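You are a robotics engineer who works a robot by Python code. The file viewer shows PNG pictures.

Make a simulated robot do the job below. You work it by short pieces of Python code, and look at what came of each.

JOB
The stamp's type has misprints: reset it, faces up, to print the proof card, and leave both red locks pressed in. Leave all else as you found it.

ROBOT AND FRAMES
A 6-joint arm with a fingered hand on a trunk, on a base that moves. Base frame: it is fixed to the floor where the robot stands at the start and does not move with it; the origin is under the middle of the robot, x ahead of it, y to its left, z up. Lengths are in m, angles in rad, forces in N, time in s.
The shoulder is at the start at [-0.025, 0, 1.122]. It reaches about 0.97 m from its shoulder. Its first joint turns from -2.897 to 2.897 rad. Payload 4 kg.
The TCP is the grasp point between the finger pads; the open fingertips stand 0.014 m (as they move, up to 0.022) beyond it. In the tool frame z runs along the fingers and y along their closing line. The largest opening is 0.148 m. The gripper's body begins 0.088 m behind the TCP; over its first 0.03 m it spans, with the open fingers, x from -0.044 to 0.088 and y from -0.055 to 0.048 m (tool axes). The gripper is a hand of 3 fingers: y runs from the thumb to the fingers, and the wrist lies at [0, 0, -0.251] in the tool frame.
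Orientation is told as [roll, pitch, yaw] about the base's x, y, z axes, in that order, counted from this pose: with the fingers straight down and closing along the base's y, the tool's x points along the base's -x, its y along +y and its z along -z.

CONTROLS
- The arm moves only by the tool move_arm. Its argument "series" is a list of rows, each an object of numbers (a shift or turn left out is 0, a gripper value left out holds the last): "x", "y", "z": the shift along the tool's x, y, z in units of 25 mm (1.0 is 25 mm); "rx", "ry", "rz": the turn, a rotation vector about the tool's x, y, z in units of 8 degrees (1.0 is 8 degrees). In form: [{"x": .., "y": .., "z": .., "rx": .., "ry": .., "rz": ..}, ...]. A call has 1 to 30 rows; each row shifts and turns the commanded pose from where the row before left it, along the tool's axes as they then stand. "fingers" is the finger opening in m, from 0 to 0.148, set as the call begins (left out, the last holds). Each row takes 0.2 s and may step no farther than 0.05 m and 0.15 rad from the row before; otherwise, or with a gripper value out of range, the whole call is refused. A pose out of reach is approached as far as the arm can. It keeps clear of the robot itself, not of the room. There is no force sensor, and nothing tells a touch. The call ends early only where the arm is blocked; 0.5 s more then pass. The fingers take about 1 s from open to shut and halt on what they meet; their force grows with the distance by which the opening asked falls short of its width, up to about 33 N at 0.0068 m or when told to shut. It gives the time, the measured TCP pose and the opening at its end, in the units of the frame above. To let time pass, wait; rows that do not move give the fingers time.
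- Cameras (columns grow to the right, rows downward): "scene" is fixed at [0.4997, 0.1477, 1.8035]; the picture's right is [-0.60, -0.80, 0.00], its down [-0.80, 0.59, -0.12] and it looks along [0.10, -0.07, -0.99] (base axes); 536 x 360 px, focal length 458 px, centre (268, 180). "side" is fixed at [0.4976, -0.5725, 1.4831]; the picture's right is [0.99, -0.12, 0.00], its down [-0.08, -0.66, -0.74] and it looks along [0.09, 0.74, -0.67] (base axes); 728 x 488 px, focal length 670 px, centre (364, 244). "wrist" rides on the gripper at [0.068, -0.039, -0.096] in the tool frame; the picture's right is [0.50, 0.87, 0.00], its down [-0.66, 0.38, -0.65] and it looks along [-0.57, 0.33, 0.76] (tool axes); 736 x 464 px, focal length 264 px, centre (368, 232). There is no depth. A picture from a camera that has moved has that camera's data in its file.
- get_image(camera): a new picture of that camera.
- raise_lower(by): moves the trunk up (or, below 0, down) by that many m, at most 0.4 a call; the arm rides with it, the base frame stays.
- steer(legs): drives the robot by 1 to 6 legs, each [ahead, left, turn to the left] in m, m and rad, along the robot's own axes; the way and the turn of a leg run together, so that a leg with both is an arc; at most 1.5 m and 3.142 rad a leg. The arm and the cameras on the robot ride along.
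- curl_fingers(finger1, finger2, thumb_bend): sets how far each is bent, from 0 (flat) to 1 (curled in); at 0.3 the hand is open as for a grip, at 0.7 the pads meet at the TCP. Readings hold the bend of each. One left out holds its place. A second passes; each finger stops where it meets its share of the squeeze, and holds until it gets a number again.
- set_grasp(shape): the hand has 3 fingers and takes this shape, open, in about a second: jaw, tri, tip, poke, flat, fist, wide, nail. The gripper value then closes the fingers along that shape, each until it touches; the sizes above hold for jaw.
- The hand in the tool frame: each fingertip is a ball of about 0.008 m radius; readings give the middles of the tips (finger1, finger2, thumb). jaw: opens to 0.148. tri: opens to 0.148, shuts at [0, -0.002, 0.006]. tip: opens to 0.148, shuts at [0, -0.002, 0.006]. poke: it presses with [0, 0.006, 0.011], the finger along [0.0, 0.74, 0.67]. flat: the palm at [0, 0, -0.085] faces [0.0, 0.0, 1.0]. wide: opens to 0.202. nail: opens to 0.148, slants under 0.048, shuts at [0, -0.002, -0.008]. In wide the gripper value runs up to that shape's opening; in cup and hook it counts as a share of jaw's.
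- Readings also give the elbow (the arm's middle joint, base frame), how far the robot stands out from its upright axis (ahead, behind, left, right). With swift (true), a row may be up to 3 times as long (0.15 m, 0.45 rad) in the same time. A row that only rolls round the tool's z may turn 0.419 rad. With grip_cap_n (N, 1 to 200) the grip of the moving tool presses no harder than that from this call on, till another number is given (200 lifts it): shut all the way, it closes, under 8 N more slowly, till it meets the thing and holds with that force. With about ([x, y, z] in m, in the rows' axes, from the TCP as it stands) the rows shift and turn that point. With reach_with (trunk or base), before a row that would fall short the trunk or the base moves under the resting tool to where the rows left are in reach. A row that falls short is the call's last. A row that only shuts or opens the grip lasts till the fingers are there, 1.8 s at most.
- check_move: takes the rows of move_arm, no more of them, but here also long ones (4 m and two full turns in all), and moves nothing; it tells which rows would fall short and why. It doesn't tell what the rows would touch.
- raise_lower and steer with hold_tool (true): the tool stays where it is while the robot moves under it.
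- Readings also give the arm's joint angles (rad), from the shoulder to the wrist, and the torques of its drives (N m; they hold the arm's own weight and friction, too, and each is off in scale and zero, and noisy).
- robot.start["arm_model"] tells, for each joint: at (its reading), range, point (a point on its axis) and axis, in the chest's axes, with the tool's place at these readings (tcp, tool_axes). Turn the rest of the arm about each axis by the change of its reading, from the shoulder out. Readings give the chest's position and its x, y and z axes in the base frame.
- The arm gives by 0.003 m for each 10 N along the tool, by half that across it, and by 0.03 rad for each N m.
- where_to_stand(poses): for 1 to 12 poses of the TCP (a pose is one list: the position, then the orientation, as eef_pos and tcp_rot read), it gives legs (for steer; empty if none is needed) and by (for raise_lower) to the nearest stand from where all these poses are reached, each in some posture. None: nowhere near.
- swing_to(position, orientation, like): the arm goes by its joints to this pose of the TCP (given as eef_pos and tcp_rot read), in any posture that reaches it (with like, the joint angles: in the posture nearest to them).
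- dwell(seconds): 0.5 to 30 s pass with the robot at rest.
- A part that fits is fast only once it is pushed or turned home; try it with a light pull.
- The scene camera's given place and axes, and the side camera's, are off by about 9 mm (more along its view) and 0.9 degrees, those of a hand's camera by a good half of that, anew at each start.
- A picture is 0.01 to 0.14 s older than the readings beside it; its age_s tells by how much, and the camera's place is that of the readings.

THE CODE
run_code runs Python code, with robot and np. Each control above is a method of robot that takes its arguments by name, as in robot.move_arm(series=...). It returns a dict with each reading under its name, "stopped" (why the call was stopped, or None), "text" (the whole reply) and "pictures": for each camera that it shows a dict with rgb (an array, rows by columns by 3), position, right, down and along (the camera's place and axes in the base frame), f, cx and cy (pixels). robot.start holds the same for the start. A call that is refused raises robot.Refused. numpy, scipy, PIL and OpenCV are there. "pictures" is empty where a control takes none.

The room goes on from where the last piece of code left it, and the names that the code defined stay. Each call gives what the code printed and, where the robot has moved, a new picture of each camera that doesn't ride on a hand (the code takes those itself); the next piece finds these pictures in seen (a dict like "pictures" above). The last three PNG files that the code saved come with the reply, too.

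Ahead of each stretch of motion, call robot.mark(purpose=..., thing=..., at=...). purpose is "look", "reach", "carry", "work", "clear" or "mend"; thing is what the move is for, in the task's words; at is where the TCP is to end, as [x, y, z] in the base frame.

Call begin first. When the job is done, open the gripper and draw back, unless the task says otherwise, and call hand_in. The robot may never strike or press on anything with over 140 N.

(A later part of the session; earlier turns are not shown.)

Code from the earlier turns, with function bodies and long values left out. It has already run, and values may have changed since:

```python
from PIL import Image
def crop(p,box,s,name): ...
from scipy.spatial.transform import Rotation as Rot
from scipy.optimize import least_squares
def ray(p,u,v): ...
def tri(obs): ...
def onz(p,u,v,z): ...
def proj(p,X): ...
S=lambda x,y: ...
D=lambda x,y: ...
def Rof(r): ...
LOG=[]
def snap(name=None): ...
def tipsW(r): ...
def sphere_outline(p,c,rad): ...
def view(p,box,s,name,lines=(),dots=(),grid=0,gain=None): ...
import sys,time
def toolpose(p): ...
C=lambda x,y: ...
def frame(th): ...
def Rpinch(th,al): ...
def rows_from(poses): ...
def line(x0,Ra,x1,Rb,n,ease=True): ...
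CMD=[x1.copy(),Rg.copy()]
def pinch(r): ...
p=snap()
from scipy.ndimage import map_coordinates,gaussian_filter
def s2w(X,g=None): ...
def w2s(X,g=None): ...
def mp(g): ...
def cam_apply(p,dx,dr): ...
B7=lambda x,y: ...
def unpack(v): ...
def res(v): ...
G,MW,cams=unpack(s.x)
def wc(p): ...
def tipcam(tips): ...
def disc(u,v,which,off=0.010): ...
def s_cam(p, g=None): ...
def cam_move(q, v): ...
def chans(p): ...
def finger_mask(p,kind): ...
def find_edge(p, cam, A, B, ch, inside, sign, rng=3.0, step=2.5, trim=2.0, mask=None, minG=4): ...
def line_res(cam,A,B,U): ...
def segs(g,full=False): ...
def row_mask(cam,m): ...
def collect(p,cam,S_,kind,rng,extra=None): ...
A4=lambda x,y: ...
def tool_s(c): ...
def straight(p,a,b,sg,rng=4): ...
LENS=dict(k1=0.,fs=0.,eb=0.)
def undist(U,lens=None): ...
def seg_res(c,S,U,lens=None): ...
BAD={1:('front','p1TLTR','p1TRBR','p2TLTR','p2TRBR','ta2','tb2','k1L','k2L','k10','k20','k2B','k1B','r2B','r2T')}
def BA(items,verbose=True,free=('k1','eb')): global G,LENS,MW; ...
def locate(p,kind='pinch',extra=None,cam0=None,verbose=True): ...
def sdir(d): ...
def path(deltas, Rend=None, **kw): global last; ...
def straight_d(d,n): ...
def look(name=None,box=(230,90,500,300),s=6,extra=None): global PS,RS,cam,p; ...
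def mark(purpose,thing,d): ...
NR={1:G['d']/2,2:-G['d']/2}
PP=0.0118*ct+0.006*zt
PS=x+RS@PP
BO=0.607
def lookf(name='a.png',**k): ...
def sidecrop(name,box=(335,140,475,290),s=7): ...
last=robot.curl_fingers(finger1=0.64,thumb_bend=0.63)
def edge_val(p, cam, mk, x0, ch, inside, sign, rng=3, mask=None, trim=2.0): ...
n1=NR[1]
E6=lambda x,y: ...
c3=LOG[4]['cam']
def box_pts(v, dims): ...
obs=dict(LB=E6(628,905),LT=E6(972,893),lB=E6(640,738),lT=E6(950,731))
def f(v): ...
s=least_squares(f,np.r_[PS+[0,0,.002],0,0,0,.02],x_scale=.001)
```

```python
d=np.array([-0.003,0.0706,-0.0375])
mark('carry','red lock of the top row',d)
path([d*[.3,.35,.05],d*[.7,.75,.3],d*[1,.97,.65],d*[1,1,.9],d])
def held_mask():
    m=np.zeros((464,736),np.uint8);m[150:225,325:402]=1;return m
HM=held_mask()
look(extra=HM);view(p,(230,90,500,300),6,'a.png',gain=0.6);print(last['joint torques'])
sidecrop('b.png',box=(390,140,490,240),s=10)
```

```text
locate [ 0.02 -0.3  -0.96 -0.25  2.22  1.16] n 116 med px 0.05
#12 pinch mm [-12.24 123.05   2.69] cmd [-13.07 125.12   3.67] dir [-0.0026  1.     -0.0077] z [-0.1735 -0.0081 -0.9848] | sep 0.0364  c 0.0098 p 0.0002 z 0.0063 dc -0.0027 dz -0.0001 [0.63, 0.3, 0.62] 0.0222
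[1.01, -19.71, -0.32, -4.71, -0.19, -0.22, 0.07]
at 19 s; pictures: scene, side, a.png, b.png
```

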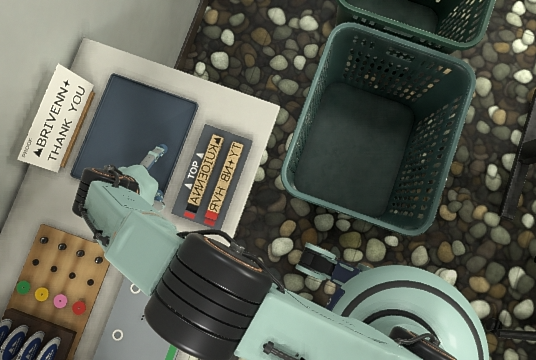

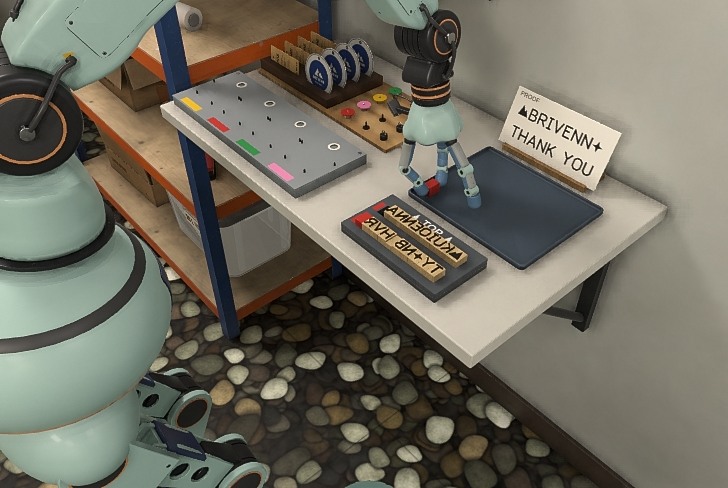

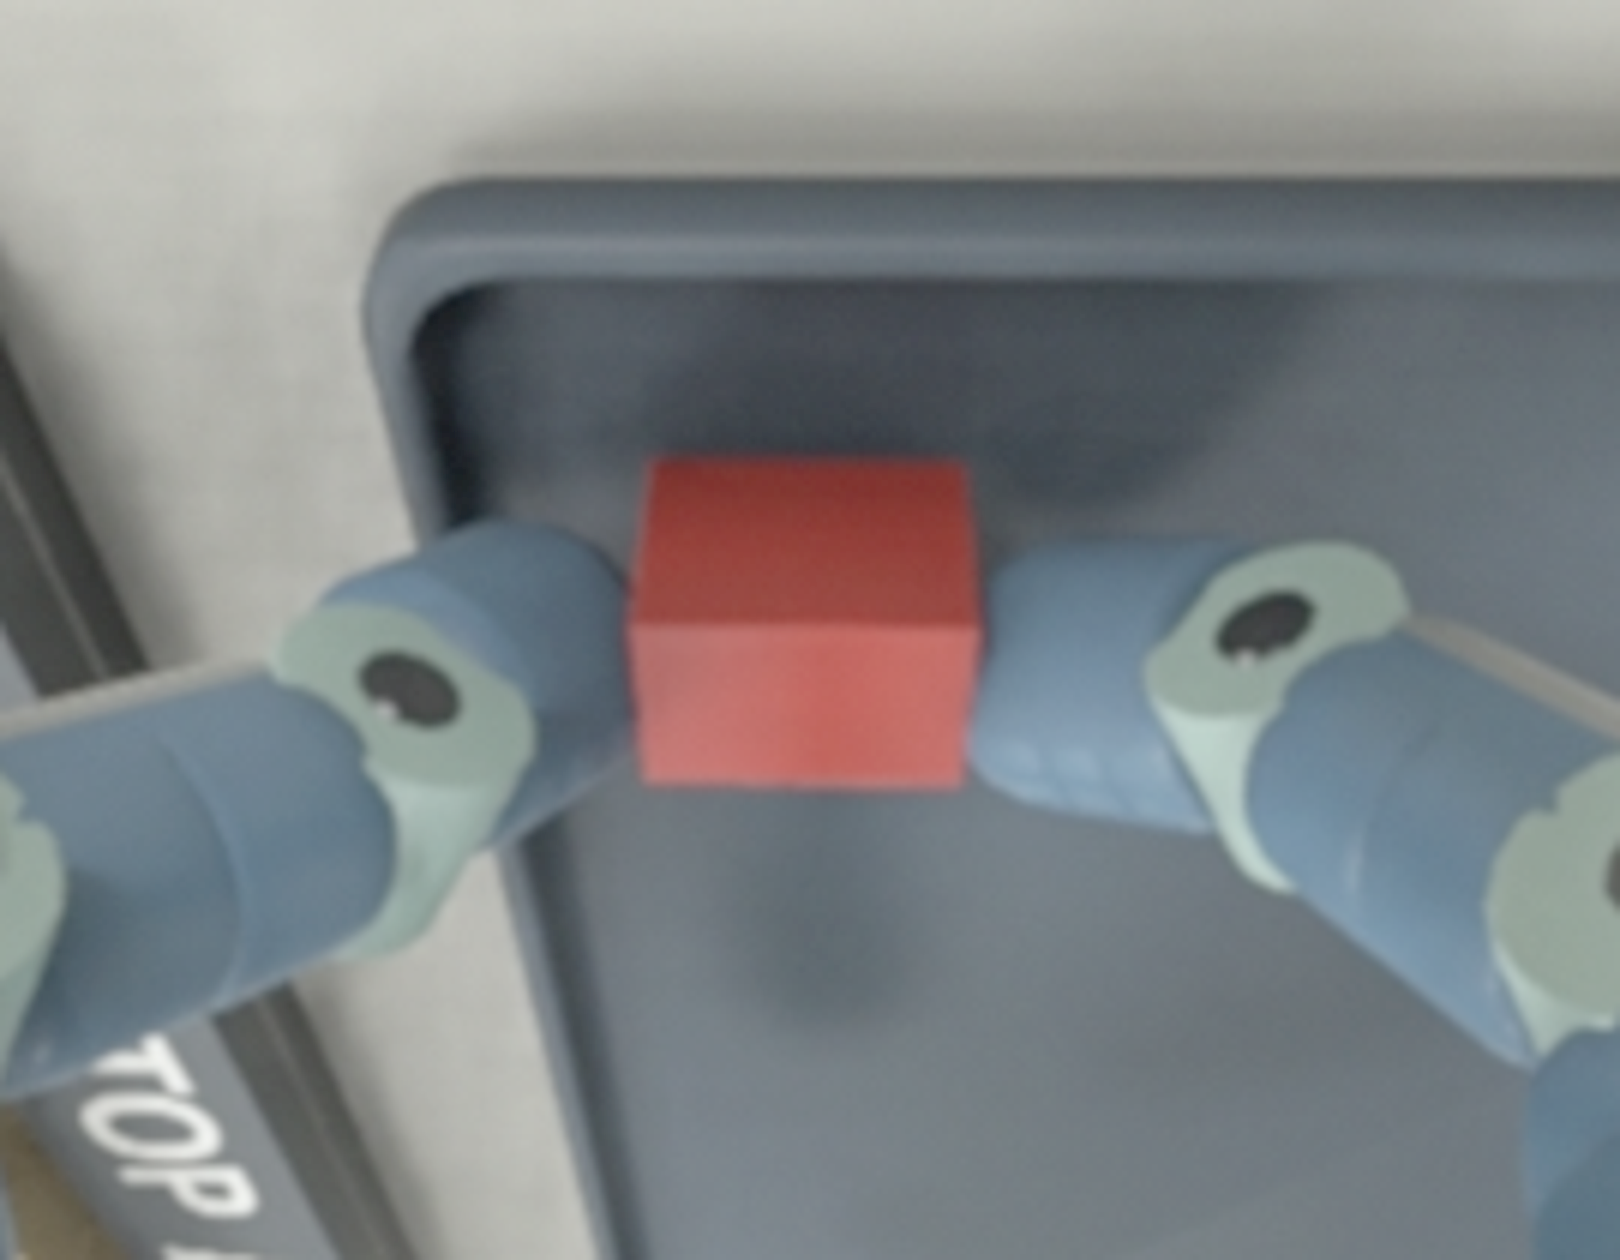

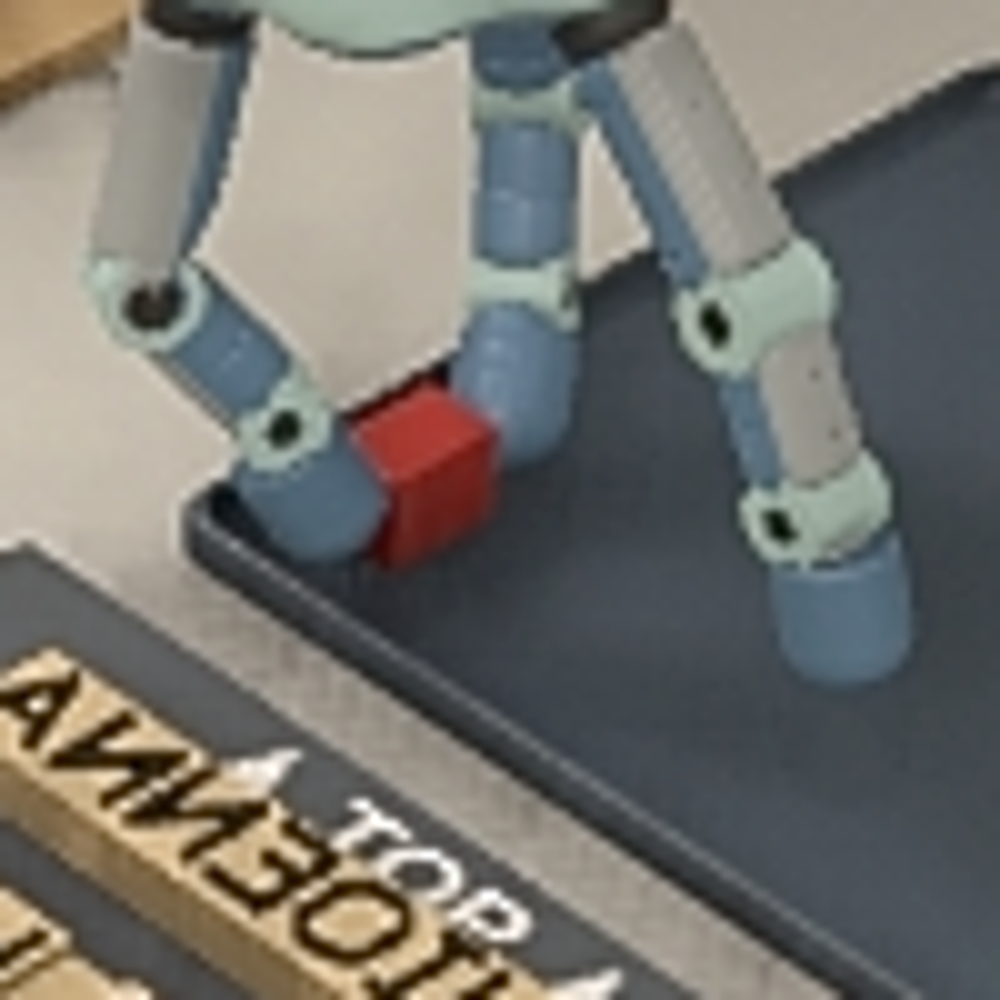

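```python
def box_segs(v,dims,red):
    b=box_pts(v,dims);ch='RG' if red else 'RB'
    return dict(bot=(b['lB'],b['lT'],ch,b['f'],1),vB=(b['lB'],b['LB'],ch,b['f'],1),vT=(b['lT'],b['LT'],ch,b['f'],1),
      near=(b['LB'],b['LT'],'R',b['c'],1),far=(b['RB'],b['RT'],ch,b['c'],1),tB=(b['LB'],b['RB'],ch,b['c'],1),tT=(b['LT'],b['RT'],ch,b['c'],1))
def fit_box(p,cam,v0,dims,red,use=('bot','vB','vT','near','far'),sig=(.002,.002,.002,.03,.03,.03),name=None,freeH=False,rngs=(5,3,2),verbose=True):
    v=np.r_[v0,dims[2]];pr=v.copy();sg=np.r_[sig,0.002 if freeH else 1e-6]
    for rng in rngs:
        S_=box_segs(v,(*dims[:2],v[6]),red);E={}
        for k in use:
            A,B,ch,ins,sn=S_[k]
            if k in('vB','vT'): B=A+(B-A)*0.7
            U=find_edge(p,cam,A,B,ch,ins,sn,rng=rng,step=1.5,trim=3. if k[0]!='v' else 2.5,minG=3)
            if len(U)>2:E[k]=U
        def f(v):
            S_=box_segs(v,(*dims[:2],v[6]),red);r=[]
            for k,U in E.items():
                e=seg_res(cam,S_[k],U);e=np.sign(e)*np.sqrt(2*0.04*(np.sqrt(1+e*e/0.04)-1));r.append(e/(0.08*np.sqrt(min(len(U),12))))
            return np.r_[np.concatenate(r),(v-pr)/sg]
        s=least_squares(f,v,x_scale=.001);v=s.x
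    S_=box_segs(v,(*dims[:2],v[6]),red);b=box_pts(v,(*dims[:2],v[6]));foot=(b['lB']+b['rT'])/2
    if verbose: print('box top',np.round(v[:3]*1000,2),'rot deg',np.degrees(v[3:6]).round(2),'H %.2f'%(v[6]*1000),'foot',np.round(foot*1000,2),' '.join('%s:%.2f/%.2f(%d)'%(k,np.median(e:=seg_res(cam,S_[k],U)),np.std(e),len(U)) for k,U in E.items()))
    if name: view(p,(290,120,440,250),9,name,lines=[proj(cam,np.array(s[:2])) for s in S_.values()],dots=np.vstack(list(E.values())),gain=0.7)
    return v[:6],foot
LK=(0.016,0.024,0.020)
mark('clear','red lock of the top row',np.zeros(3))
last=robot.curl_fingers(finger1=BO,thumb_bend=BO)
look(extra=HM)
vb,ft=fit_box(p,cam,np.r_[PS+[0,0,.0035],0,0,0],LK,True,use=('bot','vB','vT','near','far','tB','tT'),sig=(.003,.003,.003,.003,.003,.05),freeH=True,name='a.png')
LOCK1=vb.copy()
```

```text
locate [ 0.03 -0.34 -1.21 -0.46  2.17  0.81] n 118 med px 0.05
#13 pinch mm [-12.3  123.05   2.01] cmd [-13.07 125.12   3.67] dir [-0.0027  1.     -0.0071] z [-0.1743 -0.0075 -0.9847] | sep 0.0469  c 0.0129 p -0.0002 z 0.0061 dc -0.0008 dz 0.0000 [0.6, 0.3, 0.59] 0.0318
box top [ -9.91 122.88   8.2 ] rot deg [-0.06 -0.15 -0.71] H 18.62 foot [ -9.86 122.86 -10.42] bot:-0.00/0.09(32) vB:0.14/0.09(10) vT:0.04/0.11(10) near:0.02/0.08(36) far:0.04/0.05(32) tB:-0.31/0.11(14) tT:-0.11/0.04(14)
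at 20 s; pictures: scene, side, a.png
```

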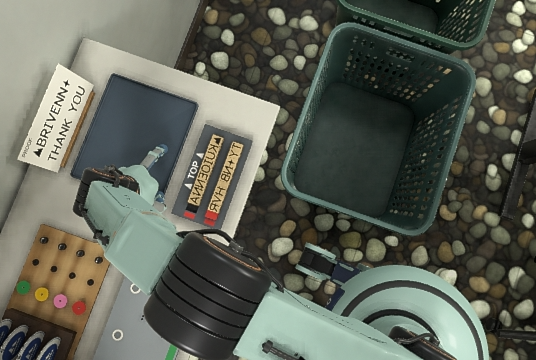

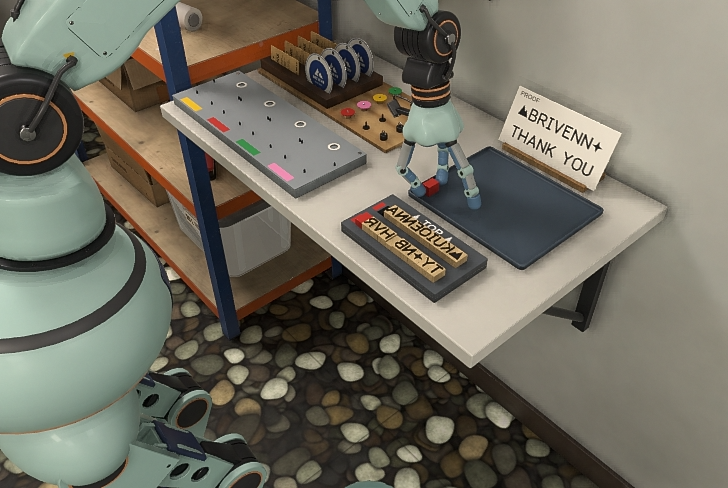

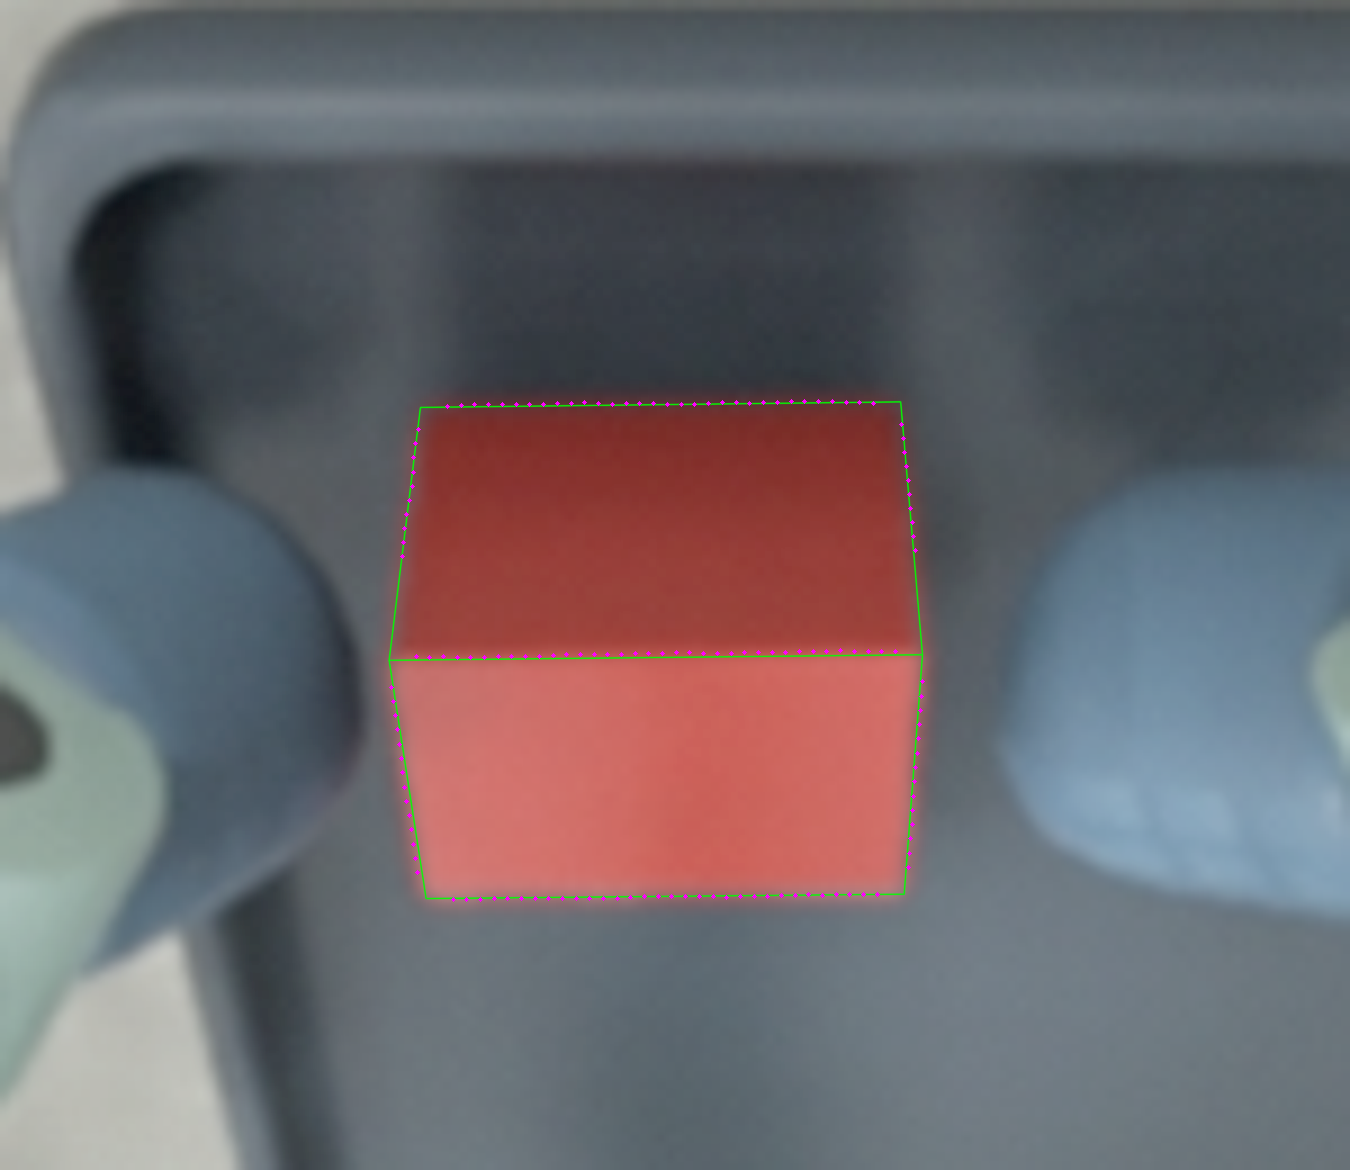

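```python
GAM=2.2
def chans(p):
    if p.get('_gam')!=GAM:
        a=(p['rgb']/255.)**GAM*600
        p['_ch']={k:gaussian_filter(v,0.6) for k,v in dict(Y=a.mean(2),RG=a[...,0]-a[...,1],RB=a[...,0]-a[...,2],G=a[...,1],R=a[...,0]).items()};p['_gam']=GAM
    return p['_ch']
def seg_res(c,S,U,lens=None):
    lens=lens or LENS
    sg=np.sign(line_res(c,S[0],S[1],proj(c,np.array(S[3],float))))[0]
    return line_res(c,S[0],S[1],undist(U,lens))*sg+S[4]*lens['eb']
G_old,MW_old=dict(G),MW.copy()
LENS=dict(k1=0.,fs=0.,eb=0.)
ITEMS=[(1,'open',True),(2,'open',True),(3,'pinch',True),(5,'pinch',True),(6,'pinch',True),(10,'pinch',False,HM),(11,'pinch',False,HM),(12,'pinch',False,HM)]
BAD[6]=('k1B','k1T');BAD[5]=('k1T',)
t0=time.time();cs=BA(ITEMS,free=('eb',));print(time.time()-t0)
c=locate(p,extra=HM)
vb,ft=fit_box(p,c,np.r_[PS+[0,0,.0035],0,0,0],LK,True,use=('bot','vB','vT','near','far','tB','tT'),sig=(.003,.003,.003,.003,.003,.05),freeH=True)
```

```text
x=609.08(0.54) y=244.78(0.53) z=818.82(1.57) th=585.56(3.73) lR=-191.95(0.56) nB=-50.23(0.15) nT=62.43(0.18) d=46.10(0.13) w=23.69(0.09) h=11.73(0.05) lk=16.45(0.06) pa=3.80(0.05) pb=13.02(0.05) pw=21.88(0.08) ta=-50.99(0.16) tb=-122.38(0.36) tw=5.83(0.09) tn0=40.96(0.13) tn1=58.69(0.29)
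MW [ 1.0117 -1.3144  2.1992  8.2595  2.7989  3.9995] [0.7336 1.1625 1.1381 0.8073 2.8597 2.5157]
[[-0.0407 -0.8165  0.8259 -0.0373  1.854   1.5096]
 [ 0.3817  0.7432 -0.2911 -0.0531 -0.0396 -0.4636]
 [ 1.277   0.4746 -0.3538  1.3902  0.2559  0.0353]
 [-2.0541 -0.8021  0.0746  0.8985 -1.1271 -0.3066]
 [ 0.6157  0.4558  0.7111 -1.0859 -0.6612  0.1949]
 [-0.3101  0.5209 -0.5258  0.0568 -0.2084  0.7353]
 [-0.0276 -0.0478 -0.6236  0.6779 -0.5371 -0.5418]
 [ 0.1656 -0.4886  0.2113 -1.4892  0.9063 -0.522 ]] cost 786.3884342209267 {'k1': 0.0, 'fs': 0.0, 'eb': np.float64(0.2654111193341366)} [0.039]
1 back:0.03/0.12 right:-0.01/0.15 p1BLTL:0.20/0.07 p2BLTL:0.11/0.07 ta0:0.03/0.16 ta1:-0.03/0.11 tb0:0.08/0.16 tb1:-0.08/0.10 k1R:0.26/0.19 k1T:0.22/0.05 r1B:0.01/0.13 r1T:-0.14/0.41 k2R:0.25/0.13 k2T:0.10/0.06
2 front:-0.00/0.06 back:-0.11/0.23 right:-0.03/0.03 p1BLTL:-0.01/0.03 p1TLTR:0.09/0.12 p1TRBR:-0.15/0.05 p1BRBL:-0.03/0.12 p2BLTL:0.03/0.04 p2TLTR:0.03/0.04 p2TRBR:-0.02/0.04 p2BRBL:0.11/0.03 ta0:0.01/0.14 ta1:0.16/0.20 ta2:-0.07/0.11 tb0:-0.02/0.17 tb1:0.03/0.17 k1R:0.04/0.06 k1L:0.05/0.07 k1B:0.04/0.09 k1T:0.07/0.08 k10:-0.06/0.06 r1B:-0.04/0.09 r1T:0.02/0.12 k2R:-0.21/0.15 k2L:0.03/0.07 k2B:0.14/0.08 k2T:-0.02/0.05 k20:-0.17/0.09 r2B:-0.03/0.42 r2T:0.04/0.27
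3 front:0.01/0.06 back:-0.05/0.24 right:-0.01/0.03 p1BLTL:0.01/0.02 p1TLTR:0.04/0.12 p1TRBR:0.14/0.06 p1BRBL:-0.04/0.13 p2BLTL:-0.01/0.03 p2TLTR:0.03/0.07 p2TRBR:0.12/0.06 p2BRBL:0.10/0.04 tb0:-0.03/0.11 tb1:0.03/0.20 k1R:0.22/0.09 k1L:-0.05/0.05 k1B:-0.01/0.11 k1T:0.08/0.08 k10:1.04/0.23 r1B:-0.02/0.10 r1T:0.02/0.11 k2R:-0.02/0.09 k2L:-0.10/0.07 k2B:0.11/0.09 k2T:0.04/0.06 k20:0.99/0.29 r2B:-0.11/0.12 r2T:0.04/0.12
5 front:0.03/0.08 back:0.06/0.10 right:0.03/0.05 p1BLTL:-0.03/0.03 p1TLTR:-0.06/0.09 p1TRBR:0.08/0.04 p1BRBL:-0.06/0.10 p2BLTL:-0.05/0.05 p2TLTR:0.05/0.05 p2TRBR:0.10/0.05 p2BRBL:0.09/0.08 ta0:0.10/0.19 ta1:-0.01/0.17 ta2:-0.06/0.12 tb0:-0.00/0.16 tb1:0.04/0.23 k1R:-0.11/0.08 k1L:-0.50/0.13 k1B:0.14/0.09 k10:1.00/0.36 r1B:-0.01/0.11 r1T:-0.05/0.11 k2L:0.04/0.10 k20:0.97/0.62 r2B:-0.06/0.84 r2T:0.04/0.46
6 front:0.10/0.09 back:0.10/0.17 right:0.03/0.06 p1BLTL:0.07/0.02 p1TLTR:-0.12/0.08 p1TRBR:-0.10/0.04 p1BRBL:-0.07/0.09 p2BLTL:0.04/0.05 p2TLTR:0.07/0.06 p2TRBR:-0.08/0.09 p2BRBL:0.10/0.08 ta0:-0.01/0.16 ta1:0.02/0.20 ta2:0.08/0.08 tb0:0.04/0.28 tb1:-0.04/0.15 k1R:-0.21/0.09 k1L:-0.38/0.05 k10:-0.10/0.03 r1B:0.00/0.11 r1T:-0.11/0.13 k20:-0.16/0.07 r2B:-0.12/0.89 r2T:0.08/0.60
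10 front:-0.00/0.08 back:0.07/0.44 right:-0.01/0.10 p1BLTL:-0.01/0.03 p1TLTR:-0.08/0.10 p1BRBL:-0.01/0.09 p2BLTL:-0.01/0.05 p2TLTR:0.03/0.04 p2TRBR:0.03/0.06 p2BRBL:0.10/0.08 ta0:0.01/0.14 ta1:0.05/0.18 ta2:-0.01/0.11 tb0:-0.01/0.20 tb1:0.00/0.23
11 front:-0.05/0.08 back:-0.10/0.24 right:0.03/0.07 p1BLTL:0.07/0.03 p1TLTR:-0.01/0.08 p1TRBR:-0.04/0.02 p1BRBL:-0.10/0.05 p2BLTL:-0.04/0.07 p2TLTR:-0.01/0.05 p2TRBR:0.03/0.06 p2BRBL:0.13/0.09 tb0:0.04/0.22 tb1:0.07/0.15
12 right:-0.05/0.06 p1BLTL:-0.04/0.11 p1TLTR:-0.02/0.11 p1TRBR:-0.14/0.08 p1BRBL:-0.08/0.15 p2TLTR:-0.00/0.17 p2TRBR:0.13/0.22 tb0:-0.08/0.21 tb1:0.06/0.21
66.70486497879028
locate [-0.09  0.09 -1.3  -1.89  2.91  0.39] n 113 med px 0.07
box top [-11.26 122.41   6.16] rot deg [-0.16 -0.34 -0.66] H 18.37 foot [-11.15 122.36 -12.2 ] bot:-0.01/0.08(32) vB:-0.12/0.11(10) vT:-0.05/0.10(10) near:0.05/0.08(35) far:0.07/0.07(31) tB:0.01/0.08(14) tT:-0.03/0.07(14)
at 20 s; pictures: none, as the robot has not moved
```

```python
def chans(p):
    if p.get('_gam')!=1:
        a=p['rgb'].astype(float)
        p['_ch']={k:gaussian_filter(v,0.6) for k,v in dict(Y=a.mean(2),RG=a[...,0]-a[...,1],RB=a[...,0]-a[...,2],G=a[...,1],R=a[...,0]).items()};p['_gam']=1
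    return p['_ch']
def seg_res(c,S,U,lens=None):
    lens=lens or LENS
    sg=np.sign(line_res(c,S[0],S[1],proj(c,np.array(S[3],float))))[0]
    return line_res(c,S[0],S[1],U)*sg+S[4]*lens['eb']
G,MW=dict(G_old),MW_old.copy();LENS=dict(k1=0.,fs=0.,eb=0.4)
BAD[6]=('k1B','k1T','k1L','k1R','r2B','r2T');BAD[5]=('k1T','k1L','r2B','r2T');BAD[1]=BAD[1]+('k1R','k2R','r1T')
cs=BA(ITEMS,free=('eb',))
c=locate(p,extra=HM)
vb,ft=fit_box(p,c,np.r_[PS+[0,0,.0035],0,0,0],LK,True,use=('bot','vB','vT','near','far','tB','tT'),sig=(.003,.003,.003,.003,.003,.05),freeH=True)
for i in (5,6,9,10,11,12,13):
    c=locate(LOG[i]['pic'],extra=HM,verbose=False);x,R=tool_s(c);cm=LOG[i]['cmd'];a=w2s(cm[0]+cm[1]@PP);print(i,((x+R@PP)*1000).round(2),'act-cmd',((x+R@PP-a)*1000).round(2))
```

```text
x=609.35(0.55) y=244.93(0.54) z=818.96(1.57) th=586.01(3.73) lR=-192.07(0.56) nB=-50.14(0.15) nT=62.33(0.19) d=46.03(0.14) w=23.96(0.09) h=11.74(0.06) lk=16.39(0.06) pa=3.57(0.05) pb=13.02(0.04) pw=21.97(0.08) ta=-51.09(0.16) tb=-122.56(0.37) tw=6.10(0.09) tn0=40.77(0.13) tn1=58.87(0.29)
MW [ 1.2276 -1.3046  2.2251  7.2053  2.8362  3.9986] [0.7372 1.1649 1.1422 0.8256 2.8647 2.515 ]
[[-0.0078 -0.4712  0.4841  1.0826  0.6115  0.9021]
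 [ 0.3376  0.5915 -0.2749 -0.3749  0.5322 -0.4783]
 [ 1.2626  0.2873 -0.321   0.8289  0.7058 -0.1487]
 [-1.9797 -0.865   0.1545  0.6197 -1.1651 -0.6954]
 [ 0.6623  0.4495  0.7097 -1.1359 -0.6095  0.4126]
 [-0.2742  0.4931 -0.4616  0.033   0.0018  0.5675]
 [-0.0619 -0.0874 -0.5948  0.5433 -0.1183 -0.4805]
 [ 0.0859 -0.3591  0.335  -1.4062  0.4924  0.5624]] cost 357.40318088337614 {'k1': 0.0, 'fs': 0.0, 'eb': np.float64(0.36610195607869955)} [0.0428]
1 back:0.01/0.11 right:-0.04/0.15 p1BLTL:0.08/0.05 p2BLTL:0.03/0.06 ta0:-0.12/0.16 ta1:0.03/0.07 tb0:-0.05/0.16 tb1:-0.03/0.07 k1T:0.03/0.05 r1B:0.03/0.12 k2T:0.04/0.06
2 front:0.00/0.06 back:-0.11/0.21 right:-0.01/0.05 p1BLTL:-0.00/0.03 p1TLTR:0.09/0.09 p1TRBR:-0.09/0.04 p1BRBL:-0.06/0.10 p2BLTL:0.01/0.04 p2TLTR:0.07/0.04 p2TRBR:0.04/0.05 p2BRBL:0.10/0.04 ta0:-0.01/0.11 ta1:0.15/0.17 ta2:-0.14/0.10 tb0:-0.06/0.13 tb1:0.01/0.15 k1R:0.01/0.06 k1L:0.04/0.08 k1B:-0.02/0.06 k1T:-0.02/0.07 k10:-0.01/0.08 r1B:-0.03/0.08 r1T:0.01/0.11 k2R:-0.21/0.14 k2L:0.00/0.08 k2B:0.13/0.08 k2T:-0.08/0.05 k20:-0.11/0.08 r2B:-0.05/0.39 r2T:0.04/0.28
3 front:0.01/0.07 back:-0.06/0.24 right:0.05/0.04 p1BLTL:0.04/0.03 p1TLTR:0.06/0.09 p1TRBR:0.04/0.03 p1BRBL:-0.08/0.09 p2BLTL:0.02/0.04 p2TLTR:0.08/0.05 p2TRBR:0.06/0.04 p2BRBL:0.06/0.05 tb0:-0.05/0.08 tb1:-0.02/0.17 k1R:0.31/0.08 k1L:-0.01/0.05 k1B:-0.04/0.09 k1T:-0.05/0.06 k10:0.22/0.14 r1B:-0.03/0.08 r1T:-0.01/0.12 k2R:0.02/0.09 k2L:-0.08/0.07 k2B:0.10/0.07 k2T:-0.02/0.05 k20:0.15/0.13 r2B:-0.10/0.07 r2T:-0.00/0.09
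5 front:-0.01/0.06 back:0.06/0.15 right:-0.02/0.07 p1BLTL:-0.01/0.03 p1TLTR:-0.03/0.10 p1TRBR:0.06/0.03 p1BRBL:-0.06/0.07 p2BLTL:-0.02/0.05 p2TLTR:0.06/0.04 p2TRBR:0.01/0.04 p2BRBL:0.04/0.08 ta0:0.27/0.18 ta1:0.02/0.14 ta2:-0.04/0.09 tb0:0.00/0.11 tb1:0.04/0.21 k1R:-0.14/0.07 k1B:0.16/0.07 k10:-0.08/0.23 r1B:0.05/0.10 r1T:0.00/0.12 k2L:0.05/0.11 k20:-0.10/0.24
6 front:-0.00/0.07 back:0.09/0.19 right:0.05/0.04 p1BLTL:0.02/0.03 p1TLTR:-0.13/0.08 p1TRBR:-0.07/0.03 p1BRBL:-0.08/0.08 p2BLTL:-0.05/0.05 p2TLTR:0.11/0.05 p2TRBR:-0.05/0.04 p2BRBL:0.06/0.07 ta0:0.05/0.12 ta1:-0.02/0.17 ta2:0.09/0.06 tb0:0.07/0.25 tb1:-0.09/0.12 k10:-0.15/0.05 r1B:0.02/0.09 r1T:-0.03/0.15 k20:-0.04/0.08
10 front:-0.01/0.07 back:0.08/0.46 right:0.04/0.11 p1BLTL:-0.03/0.04 p1TLTR:-0.13/0.07 p1BRBL:-0.03/0.07 p2BLTL:-0.02/0.05 p2TLTR:0.05/0.02 p2TRBR:-0.02/0.04 p2BRBL:0.09/0.08 ta0:0.13/0.12 ta1:0.06/0.15 ta2:0.03/0.09 tb0:-0.03/0.15 tb1:0.00/0.20
11 front:-0.03/0.11 back:-0.16/0.24 right:0.05/0.07 p1BLTL:0.07/0.03 p1TLTR:-0.03/0.07 p1TRBR:0.03/0.02 p1BRBL:-0.11/0.04 p2BLTL:0.02/0.07 p2TLTR:0.03/0.05 p2TRBR:0.03/0.05 p2BRBL:0.12/0.09 tb0:0.02/0.20 tb1:-0.01/0.09
12 right:-0.00/0.04 p1BLTL:0.00/0.12 p1TLTR:-0.01/0.11 p1TRBR:-0.02/0.08 p1BRBL:-0.05/0.14 p2TLTR:-0.01/0.15 p2TRBR:0.05/0.19 tb0:-0.03/0.17 tb1:0.02/0.15
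locate [-0.18  0.05 -1.03 -0.49  2.04  0.71] n 114 med px 0.05
box top [-10.72 122.42   7.1 ] rot deg [-0.07 -0.12 -0.72] H 18.57 foot [-10.68 122.4  -11.46] bot:0.00/0.09(32) vB:0.16/0.09(10) vT:0.06/0.11(10) near:0.01/0.08(36) far:0.03/0.05(32) tB:-0.30/0.11(14) tT:-0.11/0.04(14)
5 [-6.47 21.72 22.59] act-cmd [ 1.53 -0.99 -0.95]
6 [-8.39 23.04  9.48] act-cmd [ 1.12 -0.87 -1.01]
9 [-8.33 23.25 10.27] act-cmd [ 1.18 -0.66 -0.22]
10 [-8.91 23.36 17.42] act-cmd [ 0.6  -0.55 -1.07]
11 [-8.22 54.49 39.64] act-cmd [ 1.27  0.58 -0.85]
12 [-11.78 122.86   2.22] act-cmd [ 0.66 -1.66 -0.77]
13 [-11.87 122.83   1.5 ] act-cmd [ 0.57 -1.68 -1.49]
at 20 s; pictures: none, as the robot has not moved
```

```python
NR={1:0.02305,2:-0.023};HT=0.0119
ERR=np.array([0.0010,-0.0010,-0.0010])   # reached minus commanded after a descent
def cmdPS(): return w2s(CMD[0]+CMD[1]@PP)
def arc(target,zc,up=None,down=2,first=()):
    # rows from the present commanded pinch point to target (stamp frame): up, across at height zc, down
    a=cmdPS();b=np.array(target,float)-ERR;zc=zc-ERR[2];P_=[a+np.array(f) for f in first]
    s0=P_[-1] if P_ else a
    L=np.linalg.norm((b-s0)[:2]);nh=int(max(2,np.ceil(L/0.03)+1))
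    if zc-s0[2]>0.012: P_.append(np.r_[s0[:2],s0[2]+0.45*(zc-s0[2])])
    if zc-s0[2]>0.002: P_.append(np.r_[s0[:2],zc])
    for i in range(1,nh+1):
        t=i/nh;s=0.5-0.5*np.cos(np.pi*t);P_.append(np.r_[s0[:2]+(b-s0)[:2]*s,max(zc,b[2])+min(0.008,0.1*L)*np.sin(np.pi*min(t,0.85))])
    z0=P_[-1][2]
    for i in range(1,down+1): P_.append(np.r_[b[:2],z0+(b[2]-z0)*np.sin(np.pi/2*i/down)**1.3])
    return [x-a for x in P_]
def go(purpose,thing,rows,**k):
    mark(purpose,thing,rows[-1]);return path(rows,**k)
rows=arc([-0.0065,NR[2],0.0102],0.025,down=3);print(np.round((np.array(rows)+cmdPS())*1000,1))
go('reach','red lock of the bottom row',rows)
lookf();print('act-cmd',(PS-cmdPS())*1000)
sidecrop('b.png',box=(325,160,425,260),s=10)
```

```text
[[-12.4 124.5  13.3]
 [-12.4 124.5  26. ]
 [-12.1 114.7  30. ]
 [-11.2  87.9  32.9]
 [-10.   51.3  34. ]
 [ -8.7  14.6  32.9]
 [ -7.8 -12.2  30. ]
 [ -7.5 -22.   29.6]
 [ -7.5 -22.   22.1]
 [ -7.5 -22.   14.3]
 [ -7.5 -22.   11.2]]
locate [ 0.15 -0.62  0.09  1.1   1.09 -0.62] n 166 med px 0.04
#14 pinch mm [ -5.78 -21.7   10.51] cmd [ -7.5 -22.   11.2] dir [ 0.0007  1.     -0.0004] z [-0.1717 -0.0003 -0.9852] | sep 0.0467  c 0.0131 p -0.0003 z 0.0059 dc -0.0003 dz -0.0004 [0.6, 0.3, 0.6] 0.031
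act-cmd [ 1.7238  0.2976 -0.6947]
at 23 s; pictures: scene, side, a.png, b.png
```

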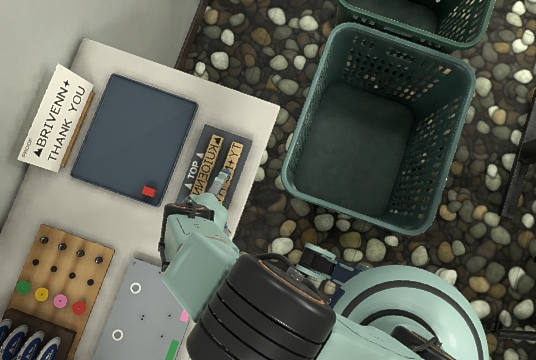

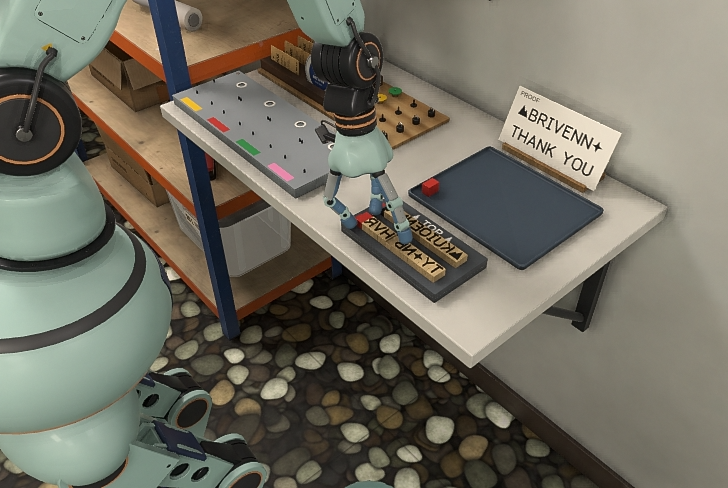

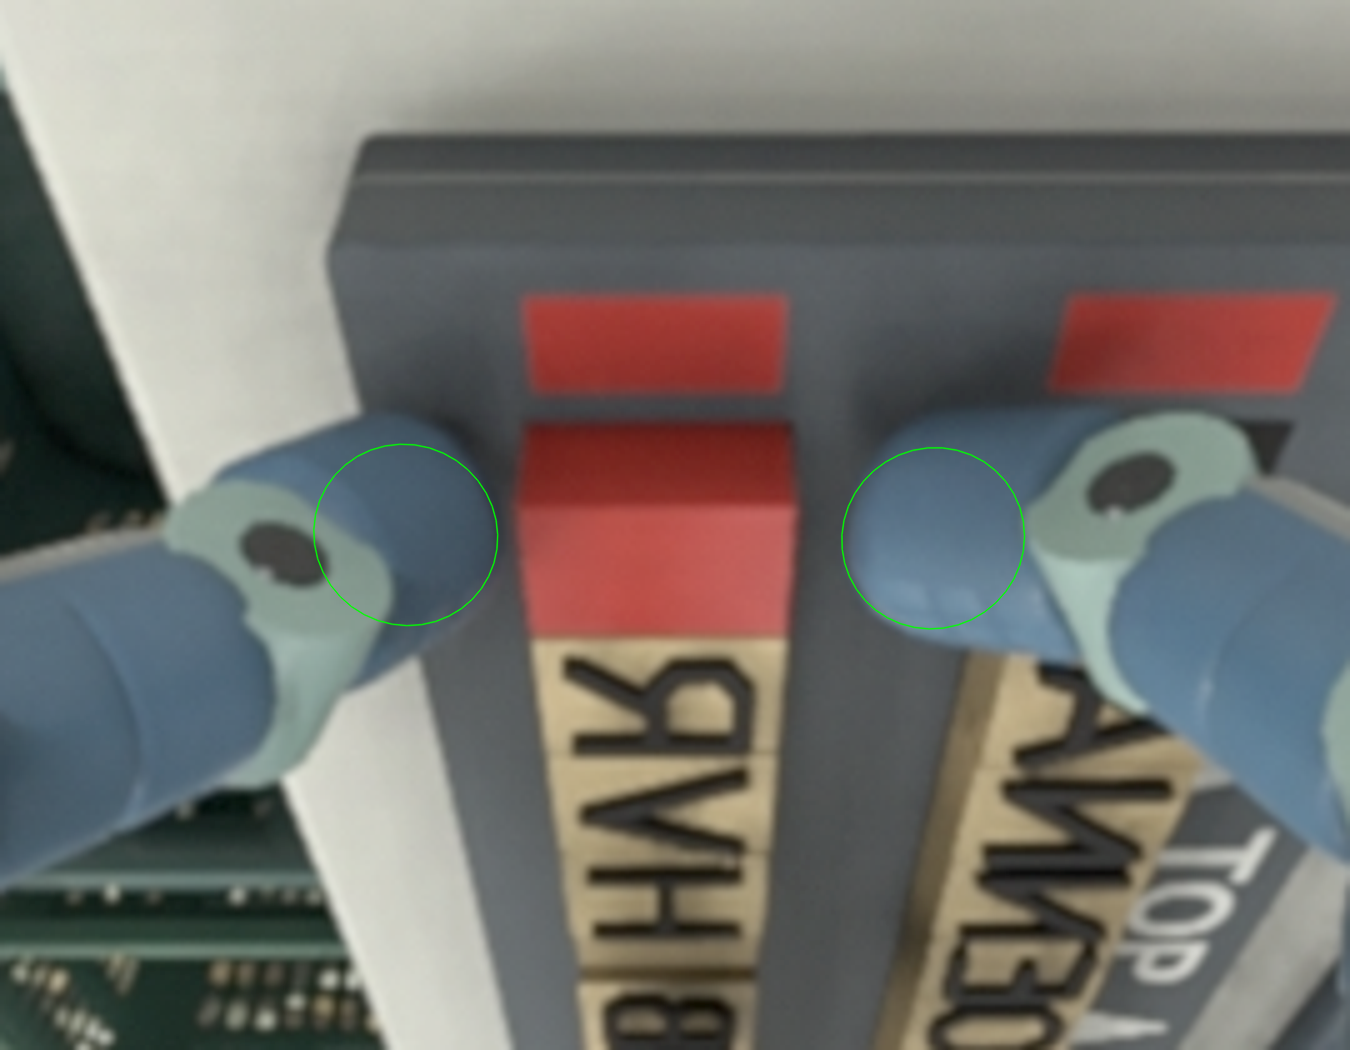

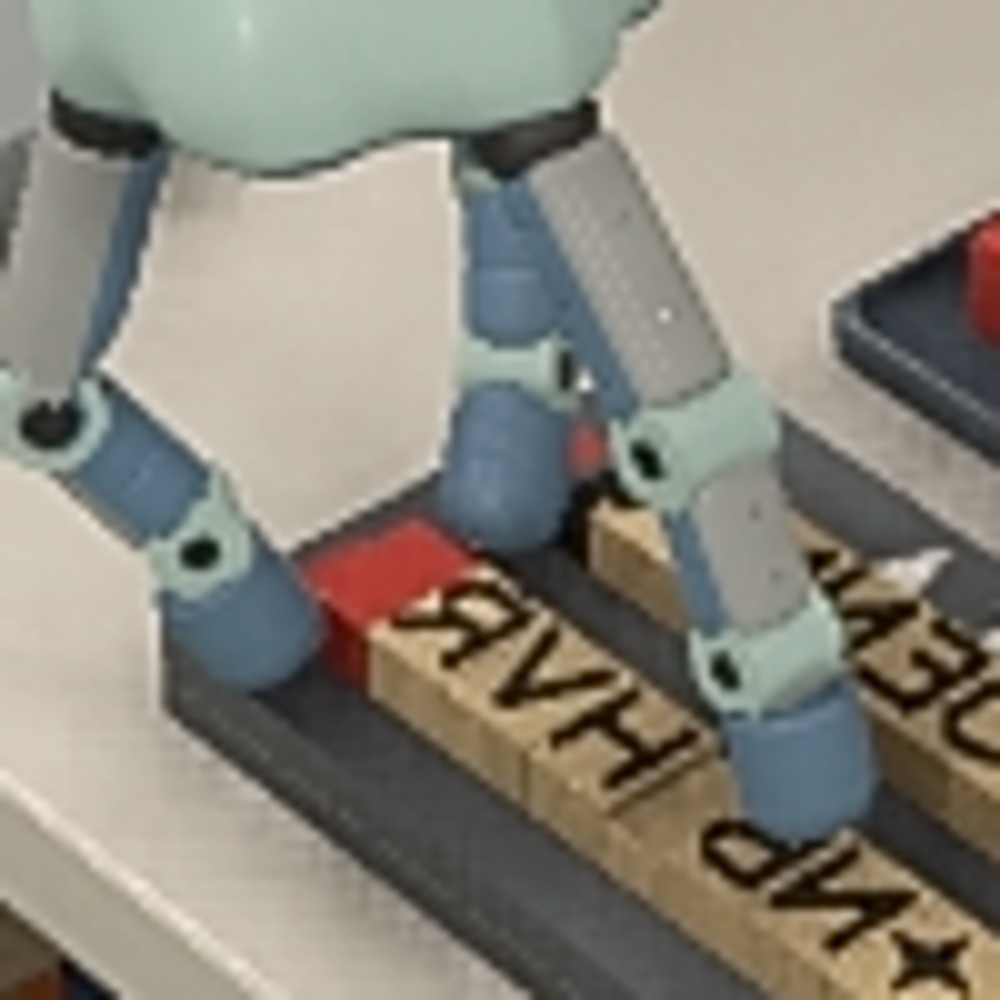

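```python
BT,BF=0.631,0.641
go('reach','red lock of the bottom row',[np.array([0,-0.0013,-0.0004])])
last=robot.curl_fingers(finger1=BF,thumb_bend=BT)
lookf('a.png',extra=HM);print(last['joint torques'])
go('carry','red lock of the bottom row',straight_d([0,0,0.009],3))
lookf('b.png',extra=HM);print(last['joint torques'])
```

```text
locate [-0.59 -0.71 -0.48  1.54  0.11 -1.07] n 132 med px 0.05
#15 pinch mm [ -5.87 -23.26  10.5 ] cmd [ -7.5 -23.3  10.8] dir [0.0016 1.     0.0007] z [-0.1713  0.001  -0.9852] | sep 0.0358  c 0.0107 p -0.0006 z 0.0060 dc -0.0004 dz -0.0001 [0.64, 0.3, 0.63] 0.0204
[2.15, -15.36, -0.5, -3.13, -0.29, 0.19, 0.06]
locate [-0.42 -0.13  1.3   1.32 -1.11 -0.49] n 167 med px 0.05
#16 pinch mm [ -7.24 -23.61  19.65] cmd [ -7.5 -23.3  19.8] dir [0.0005 1.     0.0009] z [-0.172   0.001  -0.9851] | sep 0.0369  c 0.0110 p 0.0001 z 0.0078 dc 0.0015 dz 0.0008 [0.62, 0.3, 0.64] 0.0211
[0.92, -15.19, -0.43, -2.87, -0.02, 0.03, -0.03]
at 26 s; pictures: scene, side, a.png, b.png
```

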